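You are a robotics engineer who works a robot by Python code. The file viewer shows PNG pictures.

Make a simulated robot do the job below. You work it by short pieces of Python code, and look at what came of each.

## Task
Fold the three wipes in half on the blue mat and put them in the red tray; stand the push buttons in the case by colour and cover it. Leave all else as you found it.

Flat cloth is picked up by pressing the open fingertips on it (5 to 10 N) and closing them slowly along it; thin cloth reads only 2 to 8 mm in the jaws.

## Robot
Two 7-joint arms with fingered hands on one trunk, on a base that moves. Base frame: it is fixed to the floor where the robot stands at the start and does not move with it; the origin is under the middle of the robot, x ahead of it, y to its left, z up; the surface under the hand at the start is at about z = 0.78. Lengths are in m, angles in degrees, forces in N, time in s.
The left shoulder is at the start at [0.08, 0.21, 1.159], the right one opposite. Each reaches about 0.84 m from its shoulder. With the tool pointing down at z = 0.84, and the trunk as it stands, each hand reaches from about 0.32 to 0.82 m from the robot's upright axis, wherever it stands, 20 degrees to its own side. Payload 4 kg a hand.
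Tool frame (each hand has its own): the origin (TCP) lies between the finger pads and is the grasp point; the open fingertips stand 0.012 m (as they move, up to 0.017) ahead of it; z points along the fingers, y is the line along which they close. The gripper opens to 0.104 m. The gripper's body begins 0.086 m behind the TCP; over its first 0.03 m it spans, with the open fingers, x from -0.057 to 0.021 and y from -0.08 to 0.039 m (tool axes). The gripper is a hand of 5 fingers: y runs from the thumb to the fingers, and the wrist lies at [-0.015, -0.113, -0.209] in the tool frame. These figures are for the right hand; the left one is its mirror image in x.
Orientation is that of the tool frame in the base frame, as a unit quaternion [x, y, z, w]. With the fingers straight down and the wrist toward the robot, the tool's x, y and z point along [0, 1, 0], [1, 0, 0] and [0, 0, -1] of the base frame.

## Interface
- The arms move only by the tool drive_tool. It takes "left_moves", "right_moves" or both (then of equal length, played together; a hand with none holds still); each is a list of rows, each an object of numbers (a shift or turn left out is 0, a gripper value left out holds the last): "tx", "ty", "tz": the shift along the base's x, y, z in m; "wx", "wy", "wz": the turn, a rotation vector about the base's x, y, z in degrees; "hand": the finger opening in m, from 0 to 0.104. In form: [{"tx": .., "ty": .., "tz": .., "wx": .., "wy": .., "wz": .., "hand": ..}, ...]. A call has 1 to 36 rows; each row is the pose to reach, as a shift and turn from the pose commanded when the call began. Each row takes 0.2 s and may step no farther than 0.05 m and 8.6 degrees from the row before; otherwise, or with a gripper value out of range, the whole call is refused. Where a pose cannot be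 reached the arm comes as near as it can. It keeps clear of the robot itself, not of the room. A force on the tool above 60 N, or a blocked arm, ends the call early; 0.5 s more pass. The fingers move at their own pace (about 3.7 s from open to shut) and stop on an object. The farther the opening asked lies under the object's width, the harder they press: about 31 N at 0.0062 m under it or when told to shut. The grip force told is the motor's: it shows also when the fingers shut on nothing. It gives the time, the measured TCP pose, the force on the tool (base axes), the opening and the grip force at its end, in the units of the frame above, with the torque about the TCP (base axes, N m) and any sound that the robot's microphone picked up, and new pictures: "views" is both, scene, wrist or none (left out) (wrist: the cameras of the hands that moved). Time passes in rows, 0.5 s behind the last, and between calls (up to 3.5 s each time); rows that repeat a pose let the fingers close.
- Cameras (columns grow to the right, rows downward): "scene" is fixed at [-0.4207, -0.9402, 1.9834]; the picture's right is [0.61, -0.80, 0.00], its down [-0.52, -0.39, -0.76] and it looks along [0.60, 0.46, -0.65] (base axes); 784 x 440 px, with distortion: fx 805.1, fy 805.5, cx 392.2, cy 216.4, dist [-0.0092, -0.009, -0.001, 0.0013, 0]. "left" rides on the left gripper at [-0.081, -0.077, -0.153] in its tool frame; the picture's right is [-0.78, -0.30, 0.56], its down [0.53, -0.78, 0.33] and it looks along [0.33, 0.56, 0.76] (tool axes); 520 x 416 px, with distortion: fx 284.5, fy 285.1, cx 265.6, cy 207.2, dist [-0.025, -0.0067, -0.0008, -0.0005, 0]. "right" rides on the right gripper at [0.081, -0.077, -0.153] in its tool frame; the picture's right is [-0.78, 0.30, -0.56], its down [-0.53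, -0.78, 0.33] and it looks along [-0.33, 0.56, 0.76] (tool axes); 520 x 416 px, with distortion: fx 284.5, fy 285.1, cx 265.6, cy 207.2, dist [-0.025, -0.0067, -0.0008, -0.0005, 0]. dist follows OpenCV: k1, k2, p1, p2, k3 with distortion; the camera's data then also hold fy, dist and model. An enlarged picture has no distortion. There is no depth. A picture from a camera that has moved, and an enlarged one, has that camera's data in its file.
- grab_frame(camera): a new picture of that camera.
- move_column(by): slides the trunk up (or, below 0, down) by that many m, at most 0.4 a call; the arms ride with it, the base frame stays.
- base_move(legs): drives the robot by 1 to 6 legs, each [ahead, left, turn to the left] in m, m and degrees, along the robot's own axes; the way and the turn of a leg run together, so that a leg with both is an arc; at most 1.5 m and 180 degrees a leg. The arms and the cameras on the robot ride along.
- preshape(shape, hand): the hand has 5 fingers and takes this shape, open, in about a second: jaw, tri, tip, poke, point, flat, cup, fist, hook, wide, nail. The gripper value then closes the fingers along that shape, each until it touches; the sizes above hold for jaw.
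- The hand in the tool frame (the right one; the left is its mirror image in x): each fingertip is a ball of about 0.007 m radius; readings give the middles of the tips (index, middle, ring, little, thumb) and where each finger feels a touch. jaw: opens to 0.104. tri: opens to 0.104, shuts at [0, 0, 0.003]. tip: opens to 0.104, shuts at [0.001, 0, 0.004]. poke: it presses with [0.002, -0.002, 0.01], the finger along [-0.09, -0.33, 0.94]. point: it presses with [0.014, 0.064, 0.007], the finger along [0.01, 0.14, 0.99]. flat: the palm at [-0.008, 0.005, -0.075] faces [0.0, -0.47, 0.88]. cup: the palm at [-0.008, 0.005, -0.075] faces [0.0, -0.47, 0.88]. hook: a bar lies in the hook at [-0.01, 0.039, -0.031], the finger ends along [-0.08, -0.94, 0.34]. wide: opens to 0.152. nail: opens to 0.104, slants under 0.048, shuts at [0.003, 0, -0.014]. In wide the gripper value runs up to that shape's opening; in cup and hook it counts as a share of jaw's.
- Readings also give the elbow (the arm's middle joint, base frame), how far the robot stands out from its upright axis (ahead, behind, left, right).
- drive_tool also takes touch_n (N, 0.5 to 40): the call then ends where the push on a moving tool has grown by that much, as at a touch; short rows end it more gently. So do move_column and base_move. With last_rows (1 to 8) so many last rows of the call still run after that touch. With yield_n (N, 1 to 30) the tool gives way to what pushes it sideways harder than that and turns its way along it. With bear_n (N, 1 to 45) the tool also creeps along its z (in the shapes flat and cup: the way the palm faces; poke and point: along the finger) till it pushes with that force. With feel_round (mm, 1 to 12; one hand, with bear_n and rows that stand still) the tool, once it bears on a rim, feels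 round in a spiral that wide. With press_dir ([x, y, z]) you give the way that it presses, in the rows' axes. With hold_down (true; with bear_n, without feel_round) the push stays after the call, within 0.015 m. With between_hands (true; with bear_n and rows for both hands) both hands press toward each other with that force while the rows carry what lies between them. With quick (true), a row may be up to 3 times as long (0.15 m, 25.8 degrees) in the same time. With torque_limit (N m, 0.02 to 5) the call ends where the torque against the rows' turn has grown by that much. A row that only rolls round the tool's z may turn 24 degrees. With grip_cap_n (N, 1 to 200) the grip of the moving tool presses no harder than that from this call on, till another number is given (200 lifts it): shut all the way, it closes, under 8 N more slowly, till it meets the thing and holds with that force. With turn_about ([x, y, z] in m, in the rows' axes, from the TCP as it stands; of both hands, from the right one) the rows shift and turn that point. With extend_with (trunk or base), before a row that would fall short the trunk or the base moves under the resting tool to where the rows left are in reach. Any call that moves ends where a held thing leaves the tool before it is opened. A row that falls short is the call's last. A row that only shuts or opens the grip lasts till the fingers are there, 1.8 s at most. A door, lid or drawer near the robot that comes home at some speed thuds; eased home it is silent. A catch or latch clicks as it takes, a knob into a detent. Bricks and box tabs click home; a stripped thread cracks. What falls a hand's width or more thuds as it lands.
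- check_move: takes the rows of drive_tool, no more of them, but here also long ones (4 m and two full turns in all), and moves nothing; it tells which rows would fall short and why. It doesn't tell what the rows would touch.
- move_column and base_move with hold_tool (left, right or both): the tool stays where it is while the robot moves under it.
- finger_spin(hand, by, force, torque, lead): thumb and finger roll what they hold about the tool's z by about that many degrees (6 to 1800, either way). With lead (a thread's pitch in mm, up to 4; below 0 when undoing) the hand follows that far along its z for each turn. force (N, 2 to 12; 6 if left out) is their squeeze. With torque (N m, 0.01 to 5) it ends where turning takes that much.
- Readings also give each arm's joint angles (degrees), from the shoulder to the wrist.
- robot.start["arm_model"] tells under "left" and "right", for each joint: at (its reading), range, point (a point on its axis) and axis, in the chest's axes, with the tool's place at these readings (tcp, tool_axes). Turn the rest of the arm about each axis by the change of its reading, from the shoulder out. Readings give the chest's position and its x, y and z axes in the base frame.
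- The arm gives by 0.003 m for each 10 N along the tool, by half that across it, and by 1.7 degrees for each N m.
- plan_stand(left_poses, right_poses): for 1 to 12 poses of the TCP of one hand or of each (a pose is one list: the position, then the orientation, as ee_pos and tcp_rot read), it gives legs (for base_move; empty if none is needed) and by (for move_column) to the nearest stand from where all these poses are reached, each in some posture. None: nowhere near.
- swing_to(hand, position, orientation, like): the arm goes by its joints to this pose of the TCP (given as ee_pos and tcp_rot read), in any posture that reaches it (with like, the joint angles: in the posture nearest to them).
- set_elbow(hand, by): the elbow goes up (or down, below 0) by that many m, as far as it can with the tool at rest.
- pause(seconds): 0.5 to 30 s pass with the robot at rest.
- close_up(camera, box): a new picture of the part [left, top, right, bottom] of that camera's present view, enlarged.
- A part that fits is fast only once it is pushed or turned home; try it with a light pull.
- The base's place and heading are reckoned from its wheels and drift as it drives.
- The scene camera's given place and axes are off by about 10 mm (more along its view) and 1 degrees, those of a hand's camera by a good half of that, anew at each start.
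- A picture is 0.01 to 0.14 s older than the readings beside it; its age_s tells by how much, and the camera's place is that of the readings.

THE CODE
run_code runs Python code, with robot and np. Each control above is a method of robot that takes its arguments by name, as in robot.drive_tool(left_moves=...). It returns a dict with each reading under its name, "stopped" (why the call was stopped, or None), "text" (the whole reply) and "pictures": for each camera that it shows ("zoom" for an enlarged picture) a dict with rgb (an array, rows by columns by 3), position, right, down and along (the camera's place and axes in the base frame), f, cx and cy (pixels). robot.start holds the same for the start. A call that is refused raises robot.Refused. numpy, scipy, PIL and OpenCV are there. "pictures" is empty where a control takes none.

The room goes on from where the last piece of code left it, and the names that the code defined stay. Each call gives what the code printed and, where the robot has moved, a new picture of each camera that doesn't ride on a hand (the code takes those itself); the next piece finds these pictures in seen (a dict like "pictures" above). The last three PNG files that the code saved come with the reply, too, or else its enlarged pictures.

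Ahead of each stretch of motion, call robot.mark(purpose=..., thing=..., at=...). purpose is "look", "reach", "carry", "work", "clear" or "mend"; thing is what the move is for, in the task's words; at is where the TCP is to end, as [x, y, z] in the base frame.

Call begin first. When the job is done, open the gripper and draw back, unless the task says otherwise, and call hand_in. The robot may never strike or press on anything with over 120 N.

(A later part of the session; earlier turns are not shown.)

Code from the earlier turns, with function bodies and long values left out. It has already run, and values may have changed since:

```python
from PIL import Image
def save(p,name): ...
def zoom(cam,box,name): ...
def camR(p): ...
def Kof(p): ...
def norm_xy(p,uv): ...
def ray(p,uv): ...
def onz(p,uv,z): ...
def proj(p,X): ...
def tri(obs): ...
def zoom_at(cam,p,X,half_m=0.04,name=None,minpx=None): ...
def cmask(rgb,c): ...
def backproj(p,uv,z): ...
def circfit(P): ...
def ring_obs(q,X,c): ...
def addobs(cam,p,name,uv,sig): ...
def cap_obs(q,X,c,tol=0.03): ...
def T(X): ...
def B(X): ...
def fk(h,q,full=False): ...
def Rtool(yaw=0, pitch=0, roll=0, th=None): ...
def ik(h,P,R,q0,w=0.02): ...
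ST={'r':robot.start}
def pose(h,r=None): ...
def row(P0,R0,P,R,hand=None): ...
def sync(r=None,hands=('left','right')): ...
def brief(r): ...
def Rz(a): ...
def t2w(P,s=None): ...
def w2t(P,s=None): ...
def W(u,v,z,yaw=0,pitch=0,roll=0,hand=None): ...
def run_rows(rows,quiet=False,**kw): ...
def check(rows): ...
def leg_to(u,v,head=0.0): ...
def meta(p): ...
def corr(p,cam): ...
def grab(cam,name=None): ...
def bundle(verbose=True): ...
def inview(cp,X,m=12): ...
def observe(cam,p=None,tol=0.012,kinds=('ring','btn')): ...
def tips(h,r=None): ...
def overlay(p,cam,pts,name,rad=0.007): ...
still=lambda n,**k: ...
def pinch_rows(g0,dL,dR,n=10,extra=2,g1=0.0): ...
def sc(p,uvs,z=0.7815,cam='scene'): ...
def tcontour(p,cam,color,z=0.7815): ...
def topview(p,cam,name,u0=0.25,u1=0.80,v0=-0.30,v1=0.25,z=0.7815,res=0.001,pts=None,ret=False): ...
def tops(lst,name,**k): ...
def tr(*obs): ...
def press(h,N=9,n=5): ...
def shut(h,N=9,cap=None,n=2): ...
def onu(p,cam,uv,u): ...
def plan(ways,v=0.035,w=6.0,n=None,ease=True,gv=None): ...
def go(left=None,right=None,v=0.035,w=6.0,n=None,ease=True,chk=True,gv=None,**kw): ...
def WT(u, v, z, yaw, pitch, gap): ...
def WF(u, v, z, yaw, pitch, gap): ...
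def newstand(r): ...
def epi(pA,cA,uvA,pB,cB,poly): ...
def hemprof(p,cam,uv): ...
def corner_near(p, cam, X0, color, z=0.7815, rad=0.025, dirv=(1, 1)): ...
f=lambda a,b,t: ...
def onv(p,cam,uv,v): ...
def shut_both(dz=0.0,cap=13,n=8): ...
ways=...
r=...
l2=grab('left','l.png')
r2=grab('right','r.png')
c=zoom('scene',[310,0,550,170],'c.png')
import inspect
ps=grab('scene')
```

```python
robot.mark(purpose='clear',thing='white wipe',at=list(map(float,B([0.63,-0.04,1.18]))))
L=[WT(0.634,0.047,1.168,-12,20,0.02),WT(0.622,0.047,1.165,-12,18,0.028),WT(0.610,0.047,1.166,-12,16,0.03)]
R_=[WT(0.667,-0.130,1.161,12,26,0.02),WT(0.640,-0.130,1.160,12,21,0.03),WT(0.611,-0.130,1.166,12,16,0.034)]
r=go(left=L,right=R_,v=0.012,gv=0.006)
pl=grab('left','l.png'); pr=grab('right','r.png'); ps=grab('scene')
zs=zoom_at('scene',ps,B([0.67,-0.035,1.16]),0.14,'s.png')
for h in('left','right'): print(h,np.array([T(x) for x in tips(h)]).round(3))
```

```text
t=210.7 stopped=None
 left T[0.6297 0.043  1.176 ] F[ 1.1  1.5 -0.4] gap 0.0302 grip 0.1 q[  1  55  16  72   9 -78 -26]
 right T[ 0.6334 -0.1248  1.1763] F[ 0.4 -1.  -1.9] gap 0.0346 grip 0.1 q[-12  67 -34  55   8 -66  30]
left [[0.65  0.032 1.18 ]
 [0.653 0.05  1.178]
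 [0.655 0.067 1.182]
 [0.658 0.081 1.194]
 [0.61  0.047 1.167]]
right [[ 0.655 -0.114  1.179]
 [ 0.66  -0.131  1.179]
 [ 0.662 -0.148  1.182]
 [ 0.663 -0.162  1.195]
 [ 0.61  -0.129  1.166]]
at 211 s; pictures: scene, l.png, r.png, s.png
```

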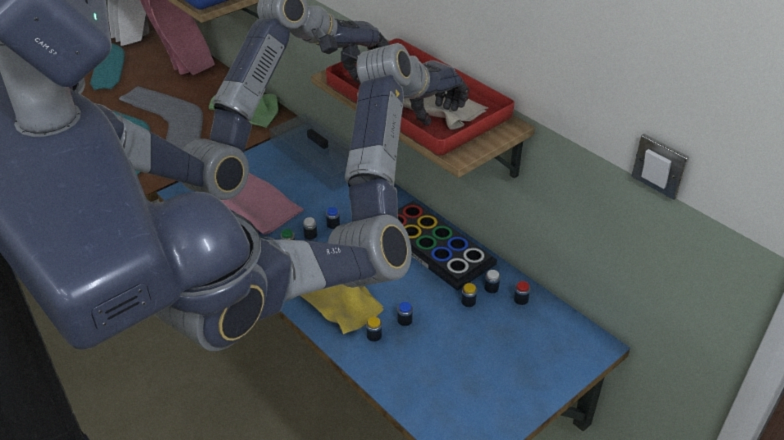

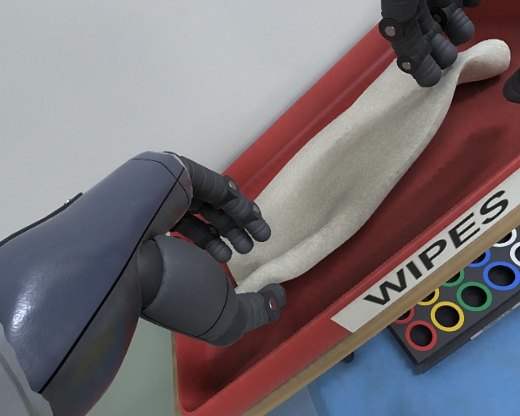

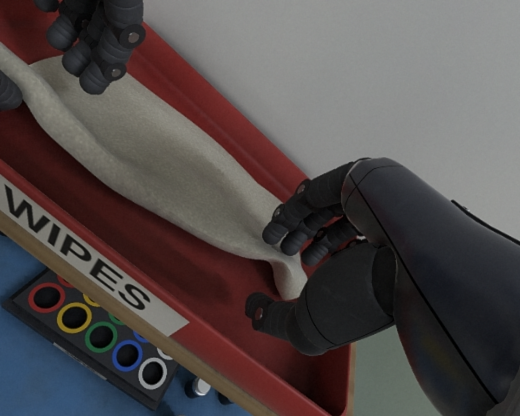

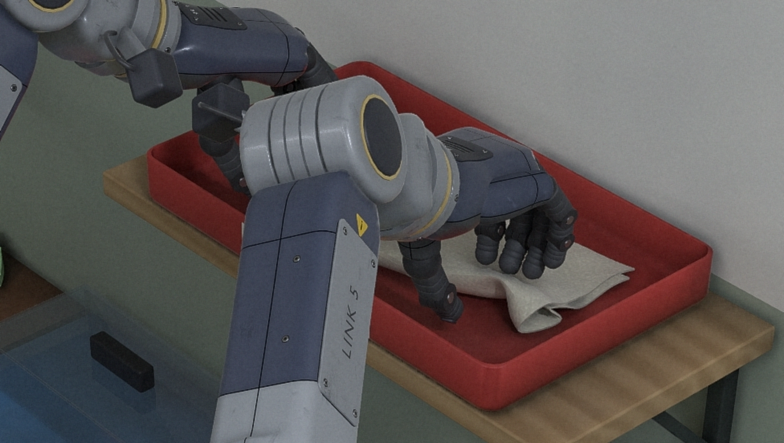

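```python
z1=zoom('left',[180,200,340,328],'zl.png'); z2=zoom('right',[0,10,200,170],'zr.png'); z3=zoom('left',[380,10,520,122],'zl2.png')
```

```text
at 211 s; pictures: zl.png, zr.png, zl2.png
```

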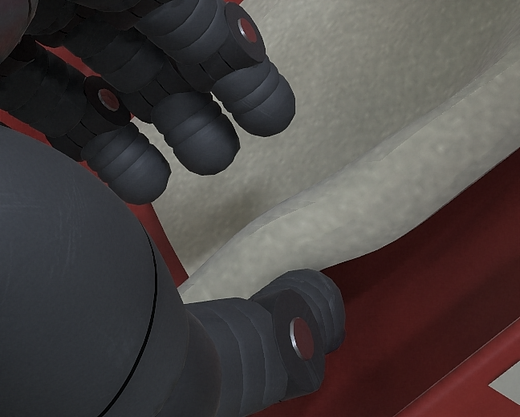

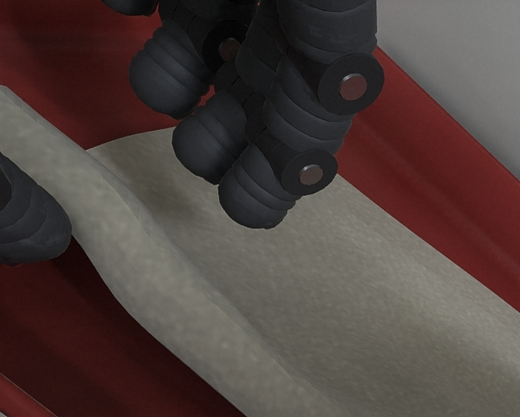

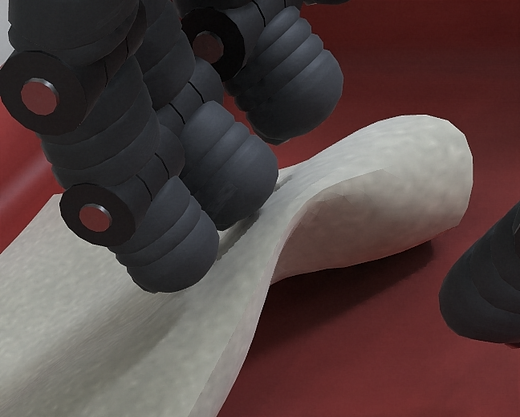

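```python
robot.mark(purpose='clear',thing='white wipe',at=list(map(float,B([0.61,-0.04,1.22]))))
L=[WT(0.601,0.048,1.172,-12,14,0.034),WT(0.594,0.049,1.188,-12,15,0.036),WT(0.588,0.05,1.21,-12,18,0.036)]
R_=[WT(0.604,-0.130,1.174,12,15,0.035),WT(0.596,-0.130,1.189,12,15,0.036),WT(0.588,-0.130,1.21,12,18,0.036)]
r=go(left=L,right=R_,v=0.012,gv=0.006)
pl=grab('left','l.png'); pr=grab('right','r.png'); ps=grab('scene')
zs=zoom_at('scene',ps,B([0.67,-0.035,1.16]),0.14,'s.png')
```

```text
t=212.6 stopped=None
 left T[0.6103 0.0449 1.2221] F[ 1.4  1.3 -2.7] gap 0.0364 grip 0.0 q[  1  57  16  79  10 -84 -24]
 right T[ 0.611  -0.1252  1.2217] F[ 0.  -0.2 -3.8] gap 0.0364 grip 0.0 q[-12  68 -34  63   7 -74  31]
at 213 s; pictures: scene, l.png, r.png, s.png
```

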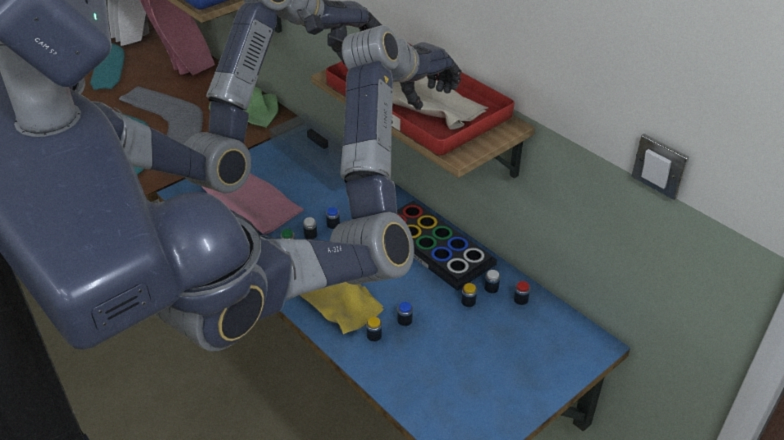

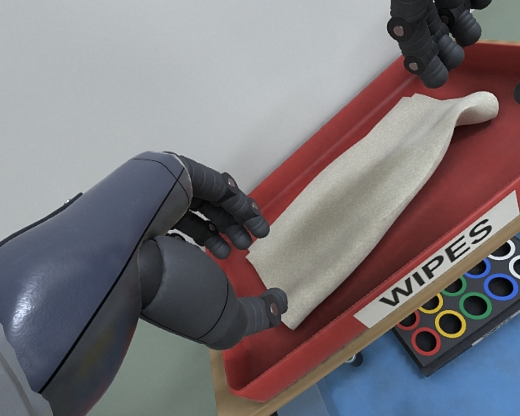

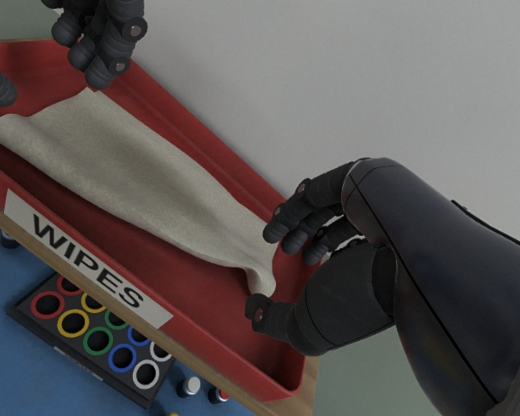

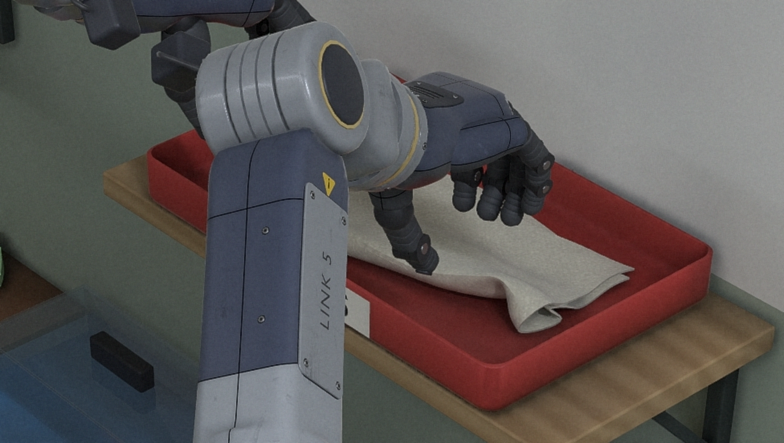

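```python
z1=zoom('left',[340,70,520,214],'zl.png'); z2=zoom('right',[140,180,320,324],'zr.png'); z3=zoom_at('scene',ps,B([0.67,-0.13,1.16]),0.05,'zs.png')
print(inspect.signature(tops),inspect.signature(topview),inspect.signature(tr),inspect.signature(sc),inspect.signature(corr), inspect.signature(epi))
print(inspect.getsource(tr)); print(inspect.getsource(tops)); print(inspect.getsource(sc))
```

```text
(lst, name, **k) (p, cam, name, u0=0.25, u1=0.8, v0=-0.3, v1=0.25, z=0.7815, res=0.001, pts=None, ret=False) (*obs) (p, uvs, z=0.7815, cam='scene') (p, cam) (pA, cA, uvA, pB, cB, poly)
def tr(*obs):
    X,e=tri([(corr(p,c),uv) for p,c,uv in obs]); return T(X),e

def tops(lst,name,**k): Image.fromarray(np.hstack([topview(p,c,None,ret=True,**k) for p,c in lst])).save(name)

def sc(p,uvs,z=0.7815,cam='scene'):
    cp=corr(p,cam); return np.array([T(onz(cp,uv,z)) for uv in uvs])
at 213 s; pictures: zl.png, zr.png, zs.png
```

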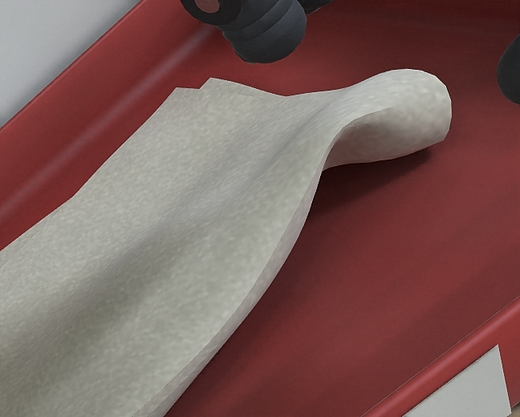

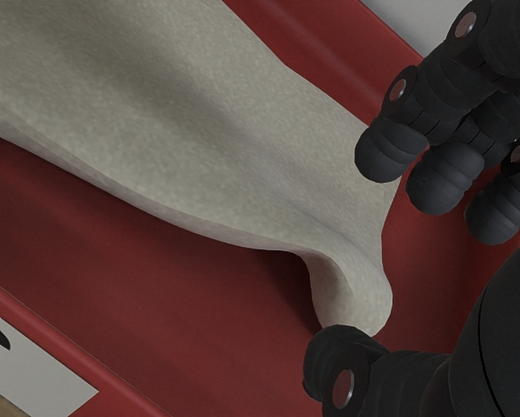

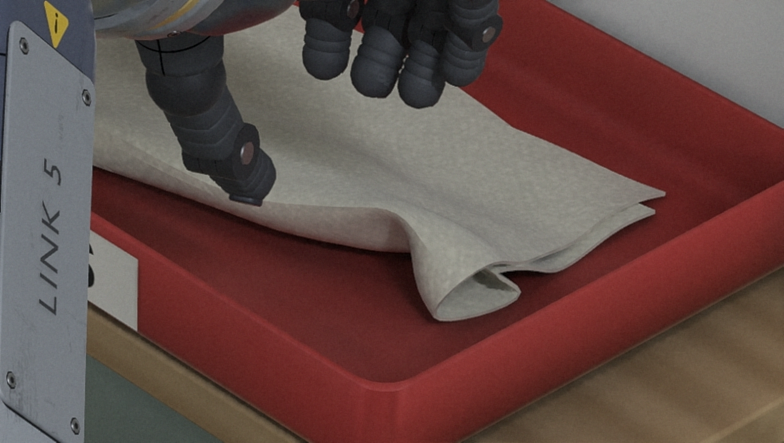

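```python
print(sc(z3,[(437,320),(520,296),(655,212),(665,197),(410,252),(300,237),(200,208),(95,168)],1.145).round(3))
print(tr((z3,'scene',(665,195)),(z1,'left',(176,88))),tr((z3,'scene',(655,210)),(z1,'left',(210,78))))
print(tr((z3,'scene',(400,215)),(z1,'left',(345,125)),(z2,'right',(312,252))))
print(tr((z3,'scene',(410,252)),(z1,'left',(325,170))))
tops([(pl,'left'),(pr,'right'),(zs,'scene')],'top.png',u0=0.56,u1=0.79,v0=-0.22,v1=0.14,z=1.146,res=0.0007)
```

```text
[[ 0.647 -0.153  1.145]
 [ 0.675 -0.16   1.145]
 [ 0.74  -0.155  1.145]
 [ 0.749 -0.151  1.145]
 [ 0.666 -0.12   1.145]
 [ 0.646 -0.092  1.145]
 [ 0.634 -0.059  1.145]
 [ 0.624 -0.02   1.145]]
(array([ 0.7498, -0.1502,  1.145 ]), [0.0, 0.0]) (array([ 0.7378, -0.1567,  1.1472]), [0.0005, 0.0005])
(array([ 0.6477, -0.1316,  1.1714]), [0.0015, 0.0027, 0.0035])
(array([ 0.6556, -0.1309,  1.155 ]), [0.0, 0.0])
at 213 s; pictures: top.png
```

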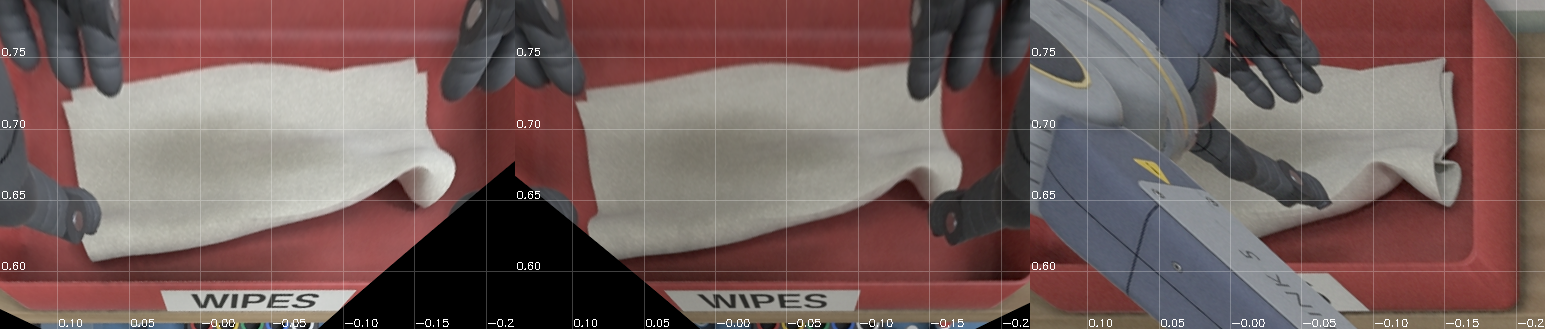

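```python
def WT(u,v,z,yaw,pitch,gap,roll=0):
    P,R,_=W(u,v,z,yaw,pitch,roll); return (P-R@np.array([0,-(0.008+gap/2),0.003]),R,gap)
def WF(u,v,z,yaw,pitch,gap,roll=0):
    P,R,_=W(u,v,z,yaw,pitch,roll); return (P-R@np.array([0,(0.007+gap/2),0.004]),R,gap)
def tipsat(w,h):
    P,R,g=w; f=g/0.104
    o=np.array([[0.006,0.059,0.003],[-0.011,0.059,0.004],[-0.028,0.06,0],[-0.043,0.057,-0.019],[0,-0.06,0.002]]); s=np.array([[0.006,0.007,0.004],[-0.011,0.007,0.004],[-0.027,0.008,0],[-0.042,0.01,-0.012],[0,-0.008,0.003]])
    t=s+(o-s)*f
    if h=='left': t[:,0]*=-1
    return np.array([T(t2w(P+R@x)) for x in t])
for roll in(20,-20):
    w=WT(0.632,-0.148,1.152,5,8,0.018,roll); print(roll,tipsat(w,'right').round(3))
    print(check(plan({'right':[w],'left':[W(0.55,0.13,1.25,-12,25)]})))
print(ST['r']['right_joint angles'],[j['range'] for j in robot.start['arm_model']['right']['joints']] if 'joints' in robot.start['arm_model']['right'] else robot.start['arm_model']['right'])
```

```text
20 [[ 0.664 -0.139  1.158]
 [ 0.666 -0.155  1.152]
 [ 0.669 -0.171  1.15 ]
 [ 0.67  -0.19   1.158]
 [ 0.632 -0.148  1.152]]
True
-20 [[ 0.664 -0.14   1.154]
 [ 0.665 -0.156  1.159]
 [ 0.666 -0.17   1.169]
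 [ 0.666 -0.179  1.186]
 [ 0.632 -0.148  1.152]]
True
[-11.5, 67.7, -33.7, 63.3, 7.4, -73.8, 30.9] {'at': [80.06, 41.93, -53.75, 118.71, 46.44, -97.81, 3.16], 'range': [[-107.0, 107.0], [-66.0, 124.0], [-147.0, 147.0], [2.0, 147.0], [-164.0, 164.0], [-115.0, 115.0], [-172.0, 172.0]], 'point': [[0.0779, -0.208, 0.0706], [0.078, -0.2081, 0.0006], [0.0885, -0.2674, -0.0663], [0.0956, -0.4, -0.2302], [0.1531, -0.38, -0.1533], [0.2972, -0.3679, -0.0094], [0.3395, -0.368, -0.0653]], 'axis': [[0.0017, -0.0016, -1.0], [-0.985, -0.1726, -0.0014], [0.1166, -0.6594, -0.7427], [-0.4798, -0.6921, 0.5392], [0.7067, 0.0593, 0.705], [0.0461, -0.9982, 0.0378], [0.6034, -0.0023, -0.7974]], 'slides': [False, False, False, False, False, False, False], 'tcp': [0.4111, -0.3536, -0.2185], 'tool_axes': [[-0.0021, 1.0, -0.0045], [1.0, 0.0021, 0.002], [0.002, -0.0045, -1.0]]}
at 213 s; pictures: scene
```

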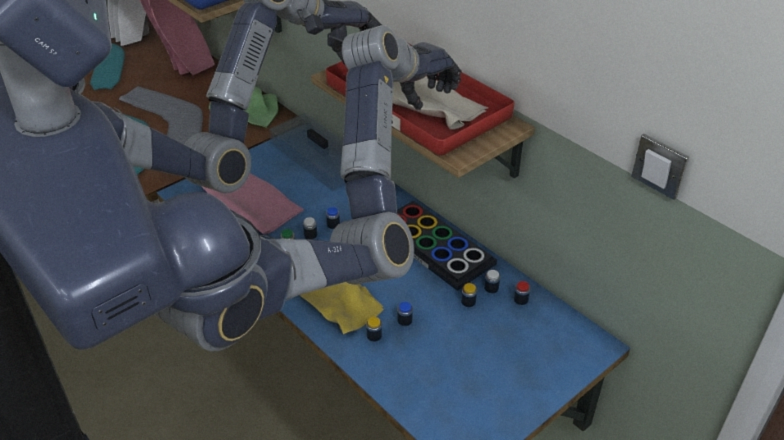

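```python
z4=zoom_at('scene',ps,B([0.665,-0.15,1.155]),0.02,'zs.png')
im=Image.fromarray(z4['rgb']); print(im.size)
c=im.crop((250,110,560,330)).resize((1240,880),Image.LANCZOS); c.save('zs2.png')
```

```text
(784, 443)
at 213 s; pictures: zs.png, zs2.png
```

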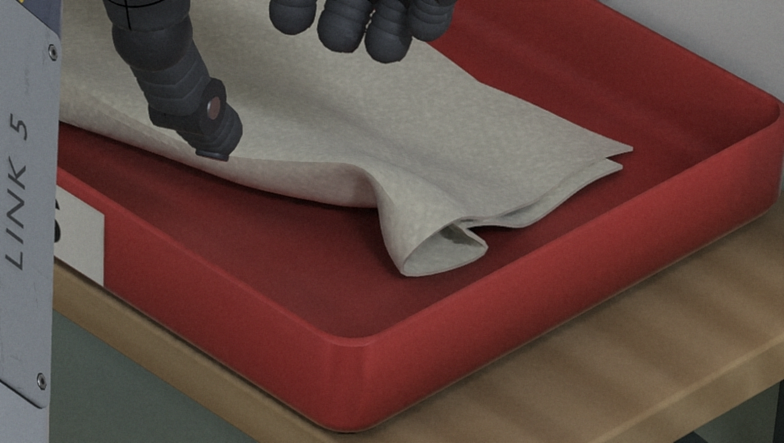

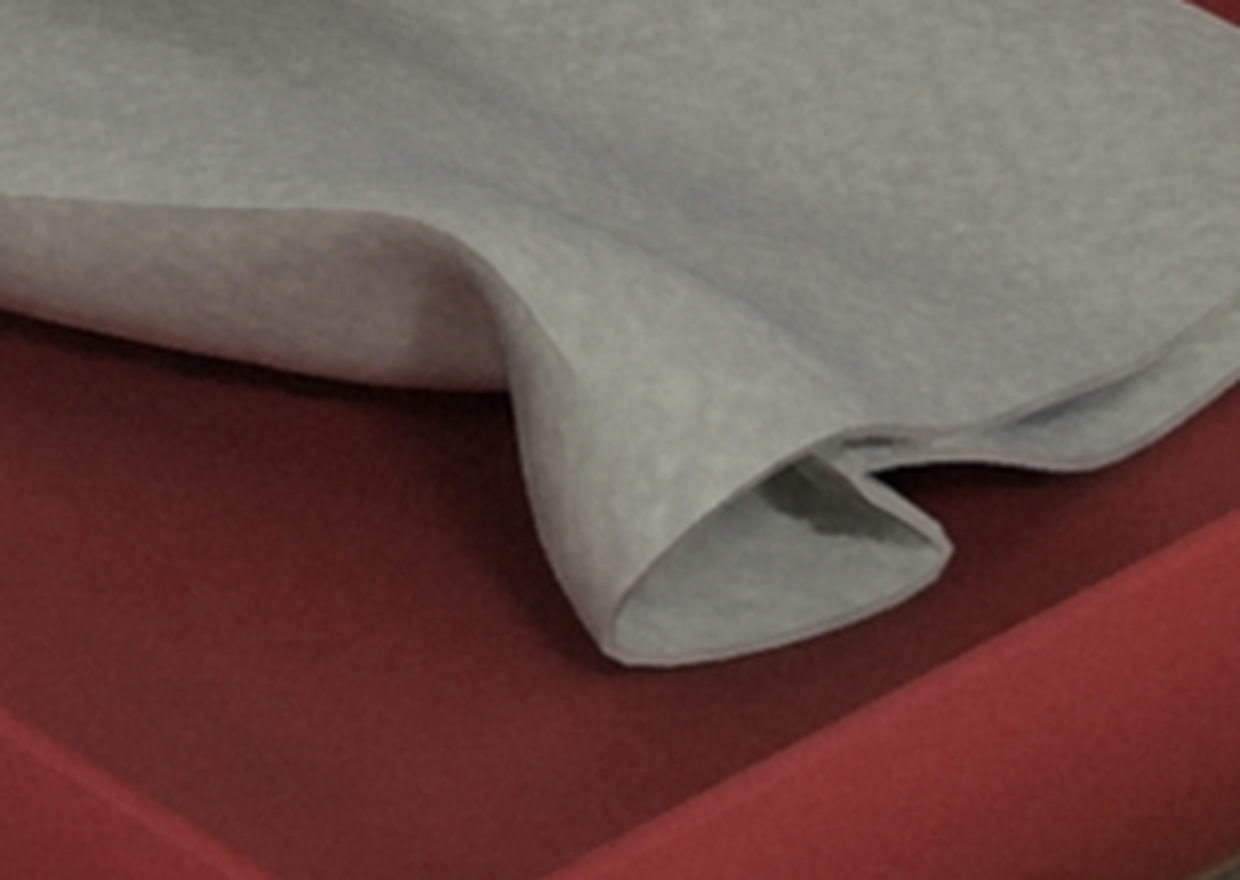

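```python
robot.mark(purpose='mend',thing='white wipe',at=list(map(float,B([0.65,-0.144,1.155]))))
L=[W(0.59,0.08,1.232,-12,18),W(0.575,0.11,1.24,-12,18)]
R_=[WT(0.625,-0.146,1.19,4,10,0.024,-14),WT(0.632,-0.147,1.168,0,5,0.02,-20)]
r=go(left=L,right=R_,v=0.02,gv=0.006)
pl=grab('left'); pr=grab('right'); ps=grab('scene')
print(np.array([T(x) for x in tips('right')]).round(3))
X=B([0.655,-0.145,1.16])
zoom_at('left',corr(pl,'left'),X,0.05,'zl.png'); zoom_at('right',corr(pr,'right'),X,0.04,'zr.png'); zoom_at('scene',ps,X,0.04,'zs.png');
```

```text
t=215.1 stopped=None
 left T[0.5739 0.1105 1.2413] F[ 0.7 -1.   0.1] gap 0.0364 grip 0.0 q[  8  58  19  83  14 -93 -31]
 right T[ 0.6498 -0.1459  1.1732] F[ 0.4 -2.1 -1.9] gap 0.0212 grip 0.0 q[-30  89 -39   6  -1 -70  34]
[[ 0.667 -0.142  1.169]
 [ 0.666 -0.158  1.175]
 [ 0.667 -0.172  1.184]
 [ 0.667 -0.182  1.201]
 [ 0.632 -0.147  1.168]]
at 215 s; pictures: scene, zl.png, zr.png, zs.png
```

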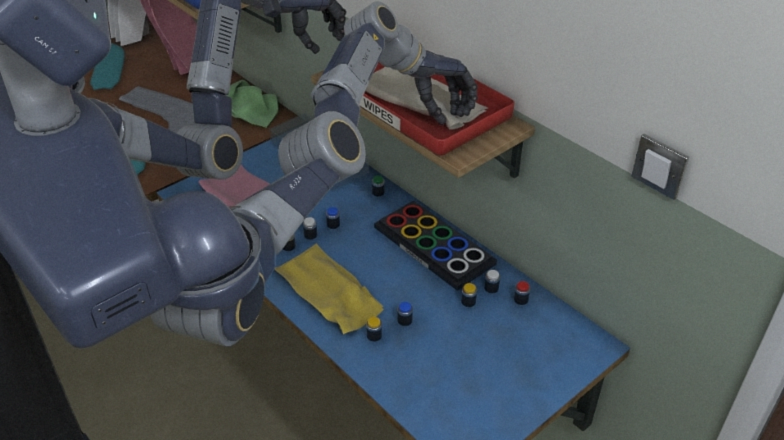

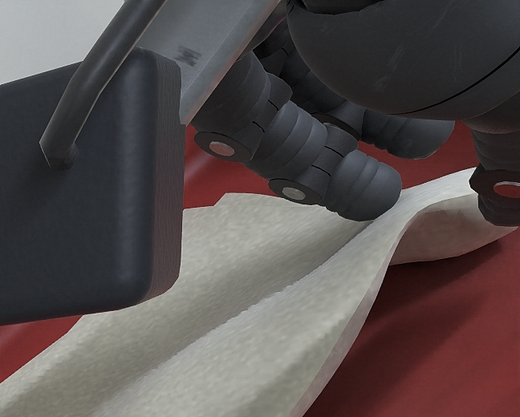

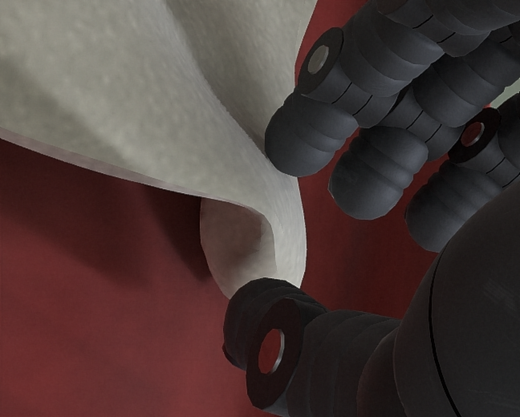

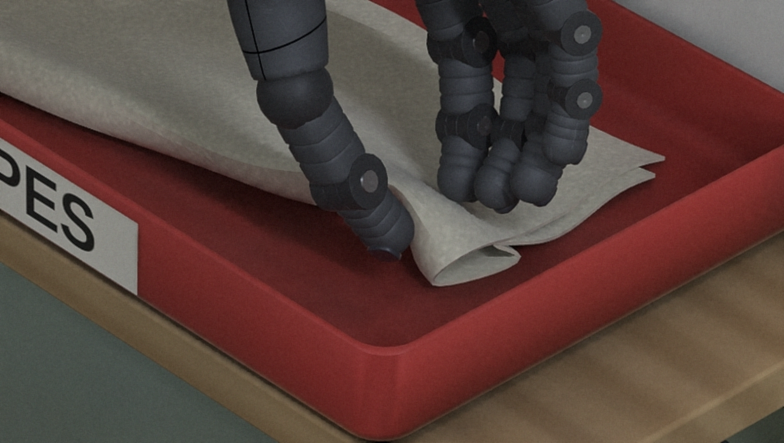

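```python
r=go(right=[WT(0.630,-0.146,1.152,0,7,0.02,-20)],v=0.006)
r=run_rows({'right':still(3,hand=0.0)},grip_cap_n=13)
pl=grab('left'); pr=grab('right'); ps=grab('scene')
print(np.array([T(x) for x in tips('right')]).round(3), ST['r']['right_fingertips'])
zoom_at('left',corr(pl,'left'),X,0.05,'zl.png'); zoom_at('right',corr(pr,'right'),X,0.04,'zr.png'); zoom_at('scene',ps,X,0.04,'zs.png');
```

```text
t=216.4 stopped=None
 left T[0.5732 0.1109 1.2416] F[ 0.9 -1.  -0.2] gap 0.0364 grip 0.1 q[  8  58  19  83  14 -93 -31]
 right T[ 0.6466 -0.1444  1.1598] F[-2.1  0.5  1.4] gap 0.0212 grip 0.1 q[-28  84 -40  15  -2 -72  37]
t=218.6 stopped=None
 left T[0.5735 0.1111 1.2413] F[ 0.9 -1.  -0.2] gap 0.0364 grip 0.1 q[  8  59  19  83  14 -93 -31]
 right T[ 0.6462 -0.1438  1.1599] F[-3.   0.7  2.5] gap 0.0000 grip 13.1 q[-28  84 -40  15  -2 -72  37]
[[ 0.651 -0.14   1.153]
 [ 0.648 -0.155  1.158]
 [ 0.646 -0.171  1.168]
 [ 0.645 -0.18   1.186]
 [ 0.637 -0.145  1.155]] [[0.0057, 0.0038, 0.0055], [-0.0097, 0.0019, 0.0054], [-0.0281, 0.0006, 0.0018], [-0.0429, 0.0018, -0.0117], [-0.0001, -0.0093, 0.0043]]
at 219 s; pictures: scene, zl.png, zr.png, zs.png
```

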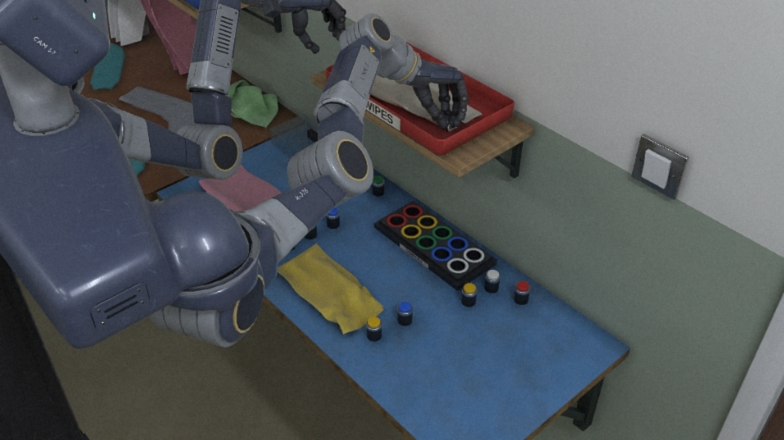

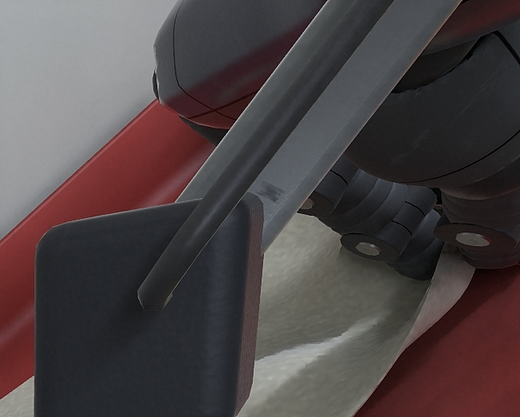

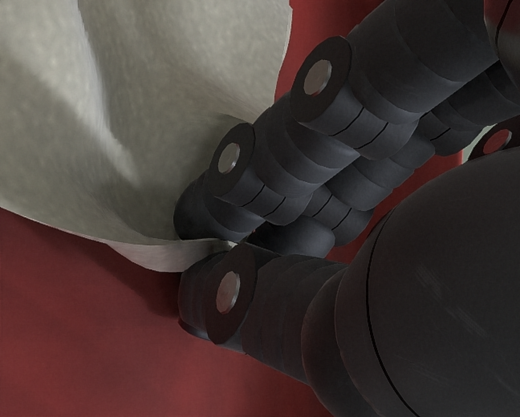

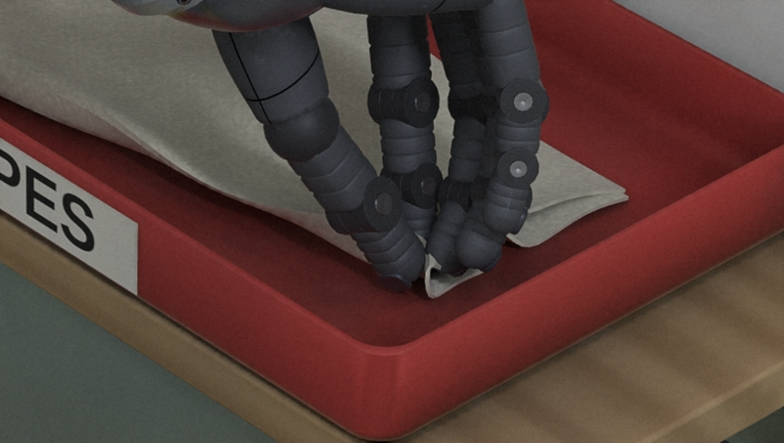

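```python
r=go(right=[W(0.638,-0.145,1.168,0,7,-20),W(0.620,-0.146,1.168,0,5,-20)],v=0.007)
pl=grab('left'); pr=grab('right','r.png'); ps=grab('scene')
print(np.array([T(x) for x in tips('right')]).round(3), ST['r']['right_fingertips'])
X=B([0.66,-0.13,1.15])
zoom_at('right',corr(pr,'right'),X,0.07,'zr.png'); zoom_at('scene',ps,X,0.06,'zs.png');
```

```text
t=220.9 stopped=None
 left T[0.5739 0.1105 1.2413] F[ 1.  -0.5 -0.1] gap 0.0364 grip 0.0 q[  8  58  19  83  14 -93 -31]
 right T[ 0.6194 -0.1458  1.1688] F[-0.7 -0.4 -3.2] gap 0.0000 grip 12.7 q[-25  80 -39  28  -2 -82  36]
[[ 0.624 -0.142  1.162]
 [ 0.621 -0.157  1.167]
 [ 0.619 -0.173  1.177]
 [ 0.619 -0.182  1.195]
 [ 0.61  -0.147  1.164]] [[0.0057, 0.0038, 0.0055], [-0.0097, 0.0019, 0.0054], [-0.0281, 0.0006, 0.0018], [-0.0429, 0.0018, -0.0117], [-0.0001, -0.0093, 0.0043]]
at 221 s; pictures: scene, r.png, zr.png, zs.png
```

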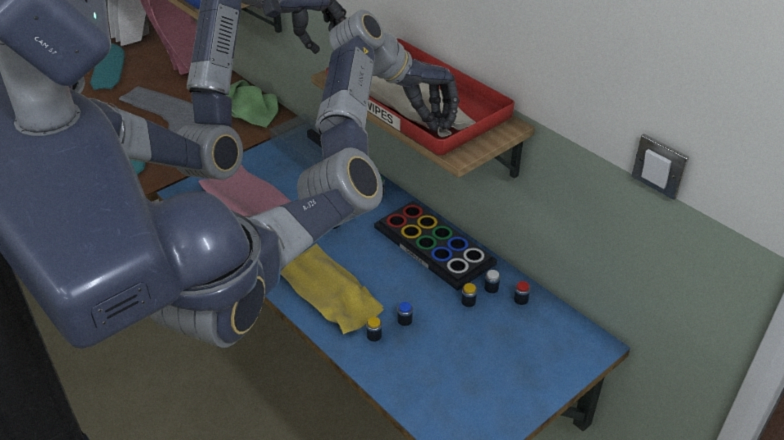

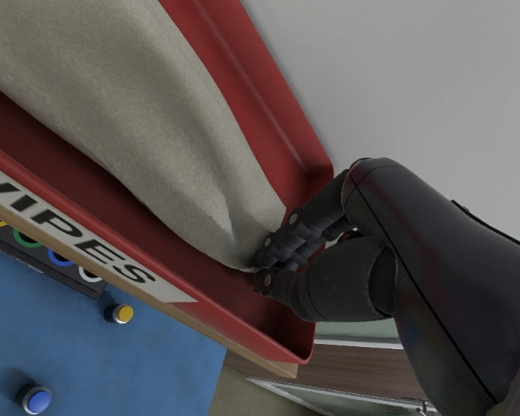

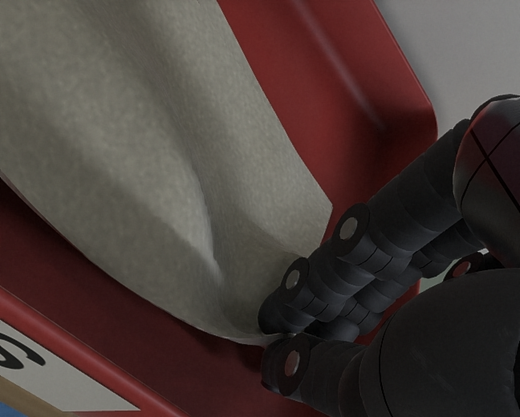

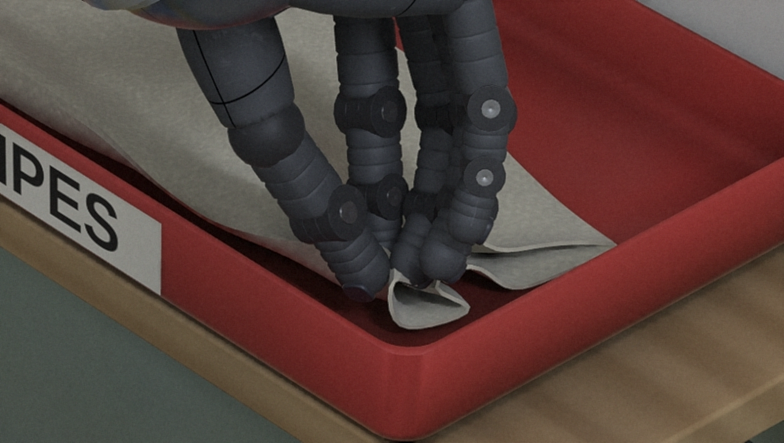

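```python
save(pl,'l.png'); z5=zoom_at('scene',ps,B([0.64,-0.14,1.155]),0.02,'zs.png')
tops([(pl,'left'),(pr,'right'),(zoom_at('scene',ps,B([0.67,-0.035,1.16]),0.14),'scene')],'top.png',u0=0.56,u1=0.79,v0=-0.22,v1=0.14,z=1.146,res=0.0007)
```

```text
at 221 s; pictures: l.png, zs.png, top.png
```

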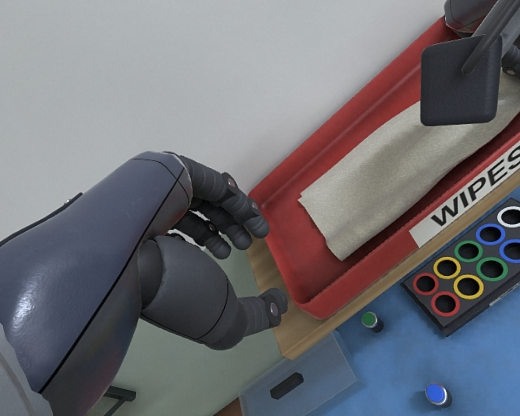

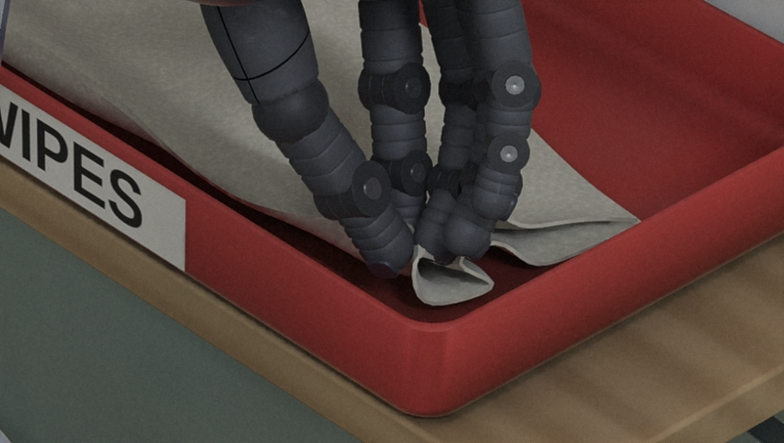

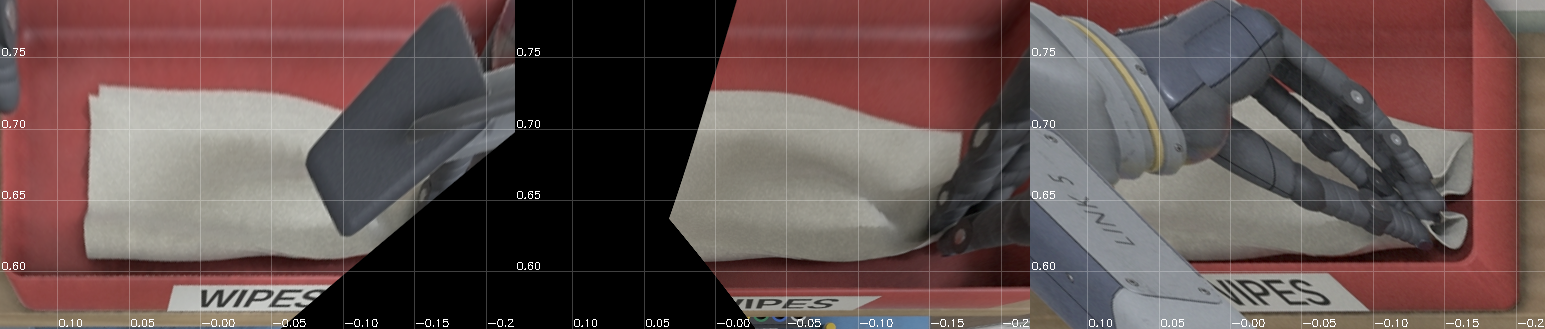

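```python
r=go(right=[W(0.624,-0.143,1.195,0,3,-17)],v=0.008)
pr=grab('right'); ps=grab('scene')
print(np.array([T(x) for x in tips('right')]).round(3))
X=B([0.65,-0.13,1.165])
zoom_at('right',corr(pr,'right'),X,0.07,'zr.png'); z5=zoom_at('scene',ps,X,0.04,'zs.png');
```

```text
t=222.4 stopped=None
 left T[0.5738 0.1107 1.2412] F[ 1.  -0.4 -0.1] gap 0.0364 grip 0.0 q[  8  58  19  83  14 -93 -31]
 right T[ 0.6242 -0.1421  1.1954] F[-3.3  0.7 -3.3] gap 0.0000 grip 12.4 q[-26  85 -36  24   1 -81  33]
[[ 0.628 -0.138  1.189]
 [ 0.626 -0.153  1.193]
 [ 0.625 -0.17   1.202]
 [ 0.625 -0.18   1.219]
 [ 0.615 -0.143  1.191]]
at 223 s; pictures: scene, zr.png, zs.png
```

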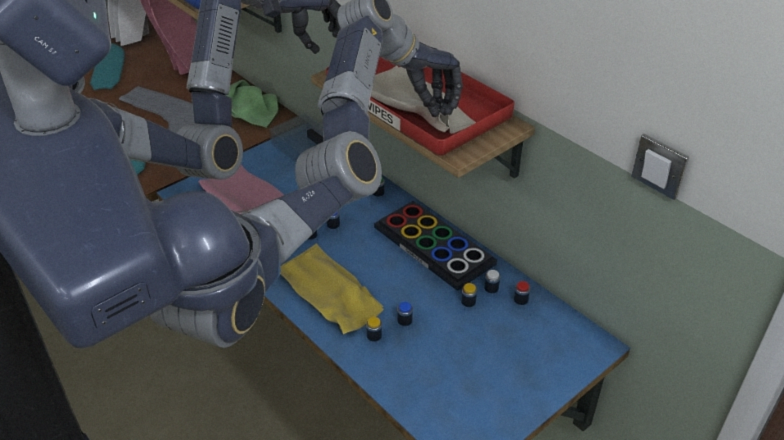

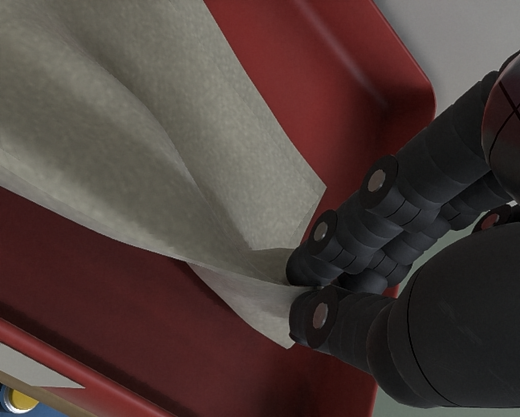

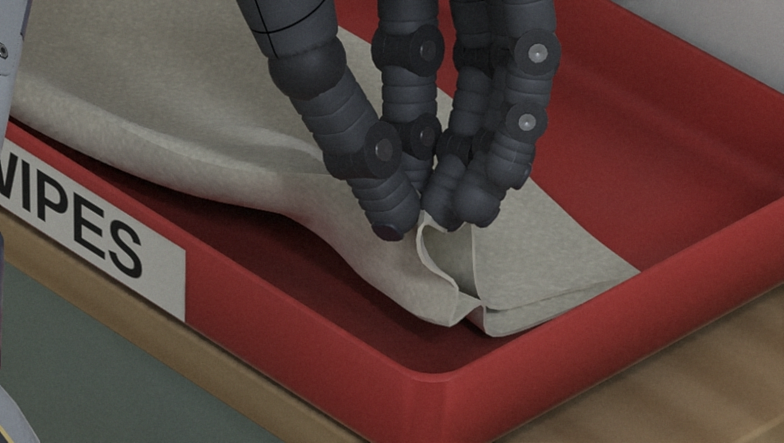

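```python
r=go(right=[W(0.642,-0.138,1.192,0,7,-15),W(0.656,-0.136,1.180,0,10,-14),W(0.661,-0.136,1.168,0,10,-14)],v=0.007)
pr=grab('right'); ps=grab('scene')
print(np.array([T(x) for x in tips('right')]).round(3))
X=B([0.66,-0.13,1.16])
zoom_at('right',corr(pr,'right'),X,0.07,'zr.png'); z5=zoom_at('scene',ps,X,0.04,'zs.png');
```

```text
t=224.7 stopped=None
 left T[0.5738 0.1105 1.2413] F[ 1.  -0.4 -0.1] gap 0.0364 grip 0.0 q[  8  58  19  83  14 -93 -31]
 right T[ 0.6611 -0.1352  1.1699] F[-2.5 -1.7 -0.2] gap 0.0000 grip 12.9 q[-26  84 -38  17  -2 -68  39]
[[ 0.666 -0.131  1.164]
 [ 0.663 -0.146  1.167]
 [ 0.661 -0.163  1.175]
 [ 0.659 -0.174  1.192]
 [ 0.653 -0.136  1.164]]
at 225 s; pictures: scene, zr.png, zs.png
```

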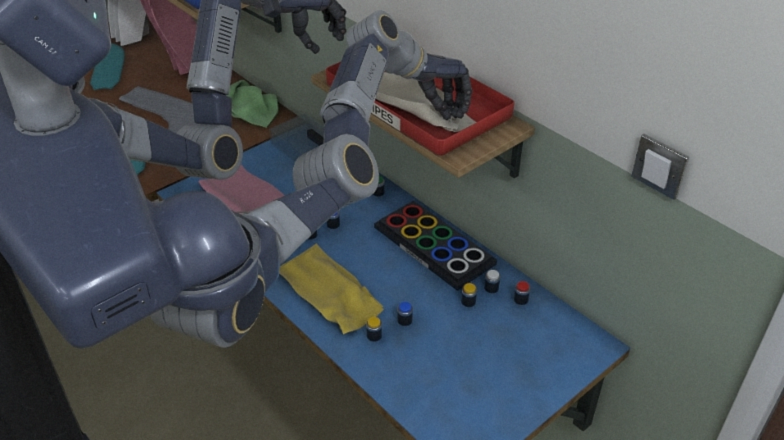

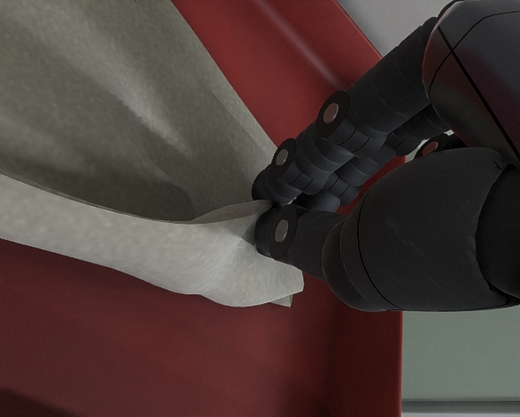

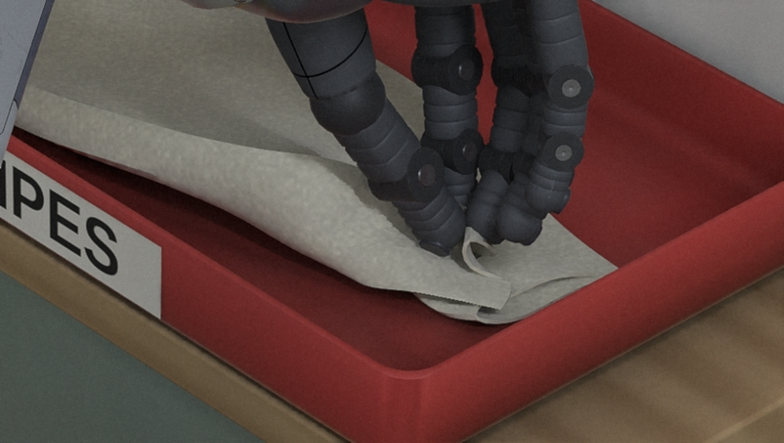

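```python
r=go(right=[WT(0.650,-0.136,1.167,0,12,0.016,-14),WT(0.648,-0.132,1.186,0,16,0.026,-12)],v=0.008,gv=0.005)
pr=grab('right'); ps=grab('scene'); pl=grab('left')
print(np.array([T(x) for x in tips('right')]).round(3))
zr=zoom_at('right',corr(pr,'right'),X,0.07,'zr.png'); z5=zoom_at('scene',ps,X,0.04,'zs.png');
tops([(pl,'left'),(pr,'right'),(zoom_at('scene',ps,B([0.67,-0.035,1.16]),0.14),'scene')],'top.png',u0=0.56,u1=0.79,v0=-0.22,v1=0.14,z=1.146,res=0.0007)
```

```text
t=226.6 stopped=None
 left T[0.5737 0.1107 1.2413] F[ 1.  -0.4 -0.1] gap 0.0364 grip 0.1 q[  8  58  19  83  14 -93 -31]
 right T[ 0.6667 -0.13    1.1951] F[-0.3 -2.  -3.1] gap 0.0263 grip 0.1 q[-24  81 -39  27  -4 -69  42]
[[ 0.688 -0.125  1.196]
 [ 0.686 -0.142  1.199]
 [ 0.685 -0.158  1.206]
 [ 0.683 -0.17   1.222]
 [ 0.648 -0.131  1.187]]
at 227 s; pictures: scene, zr.png, zs.png, top.png
```

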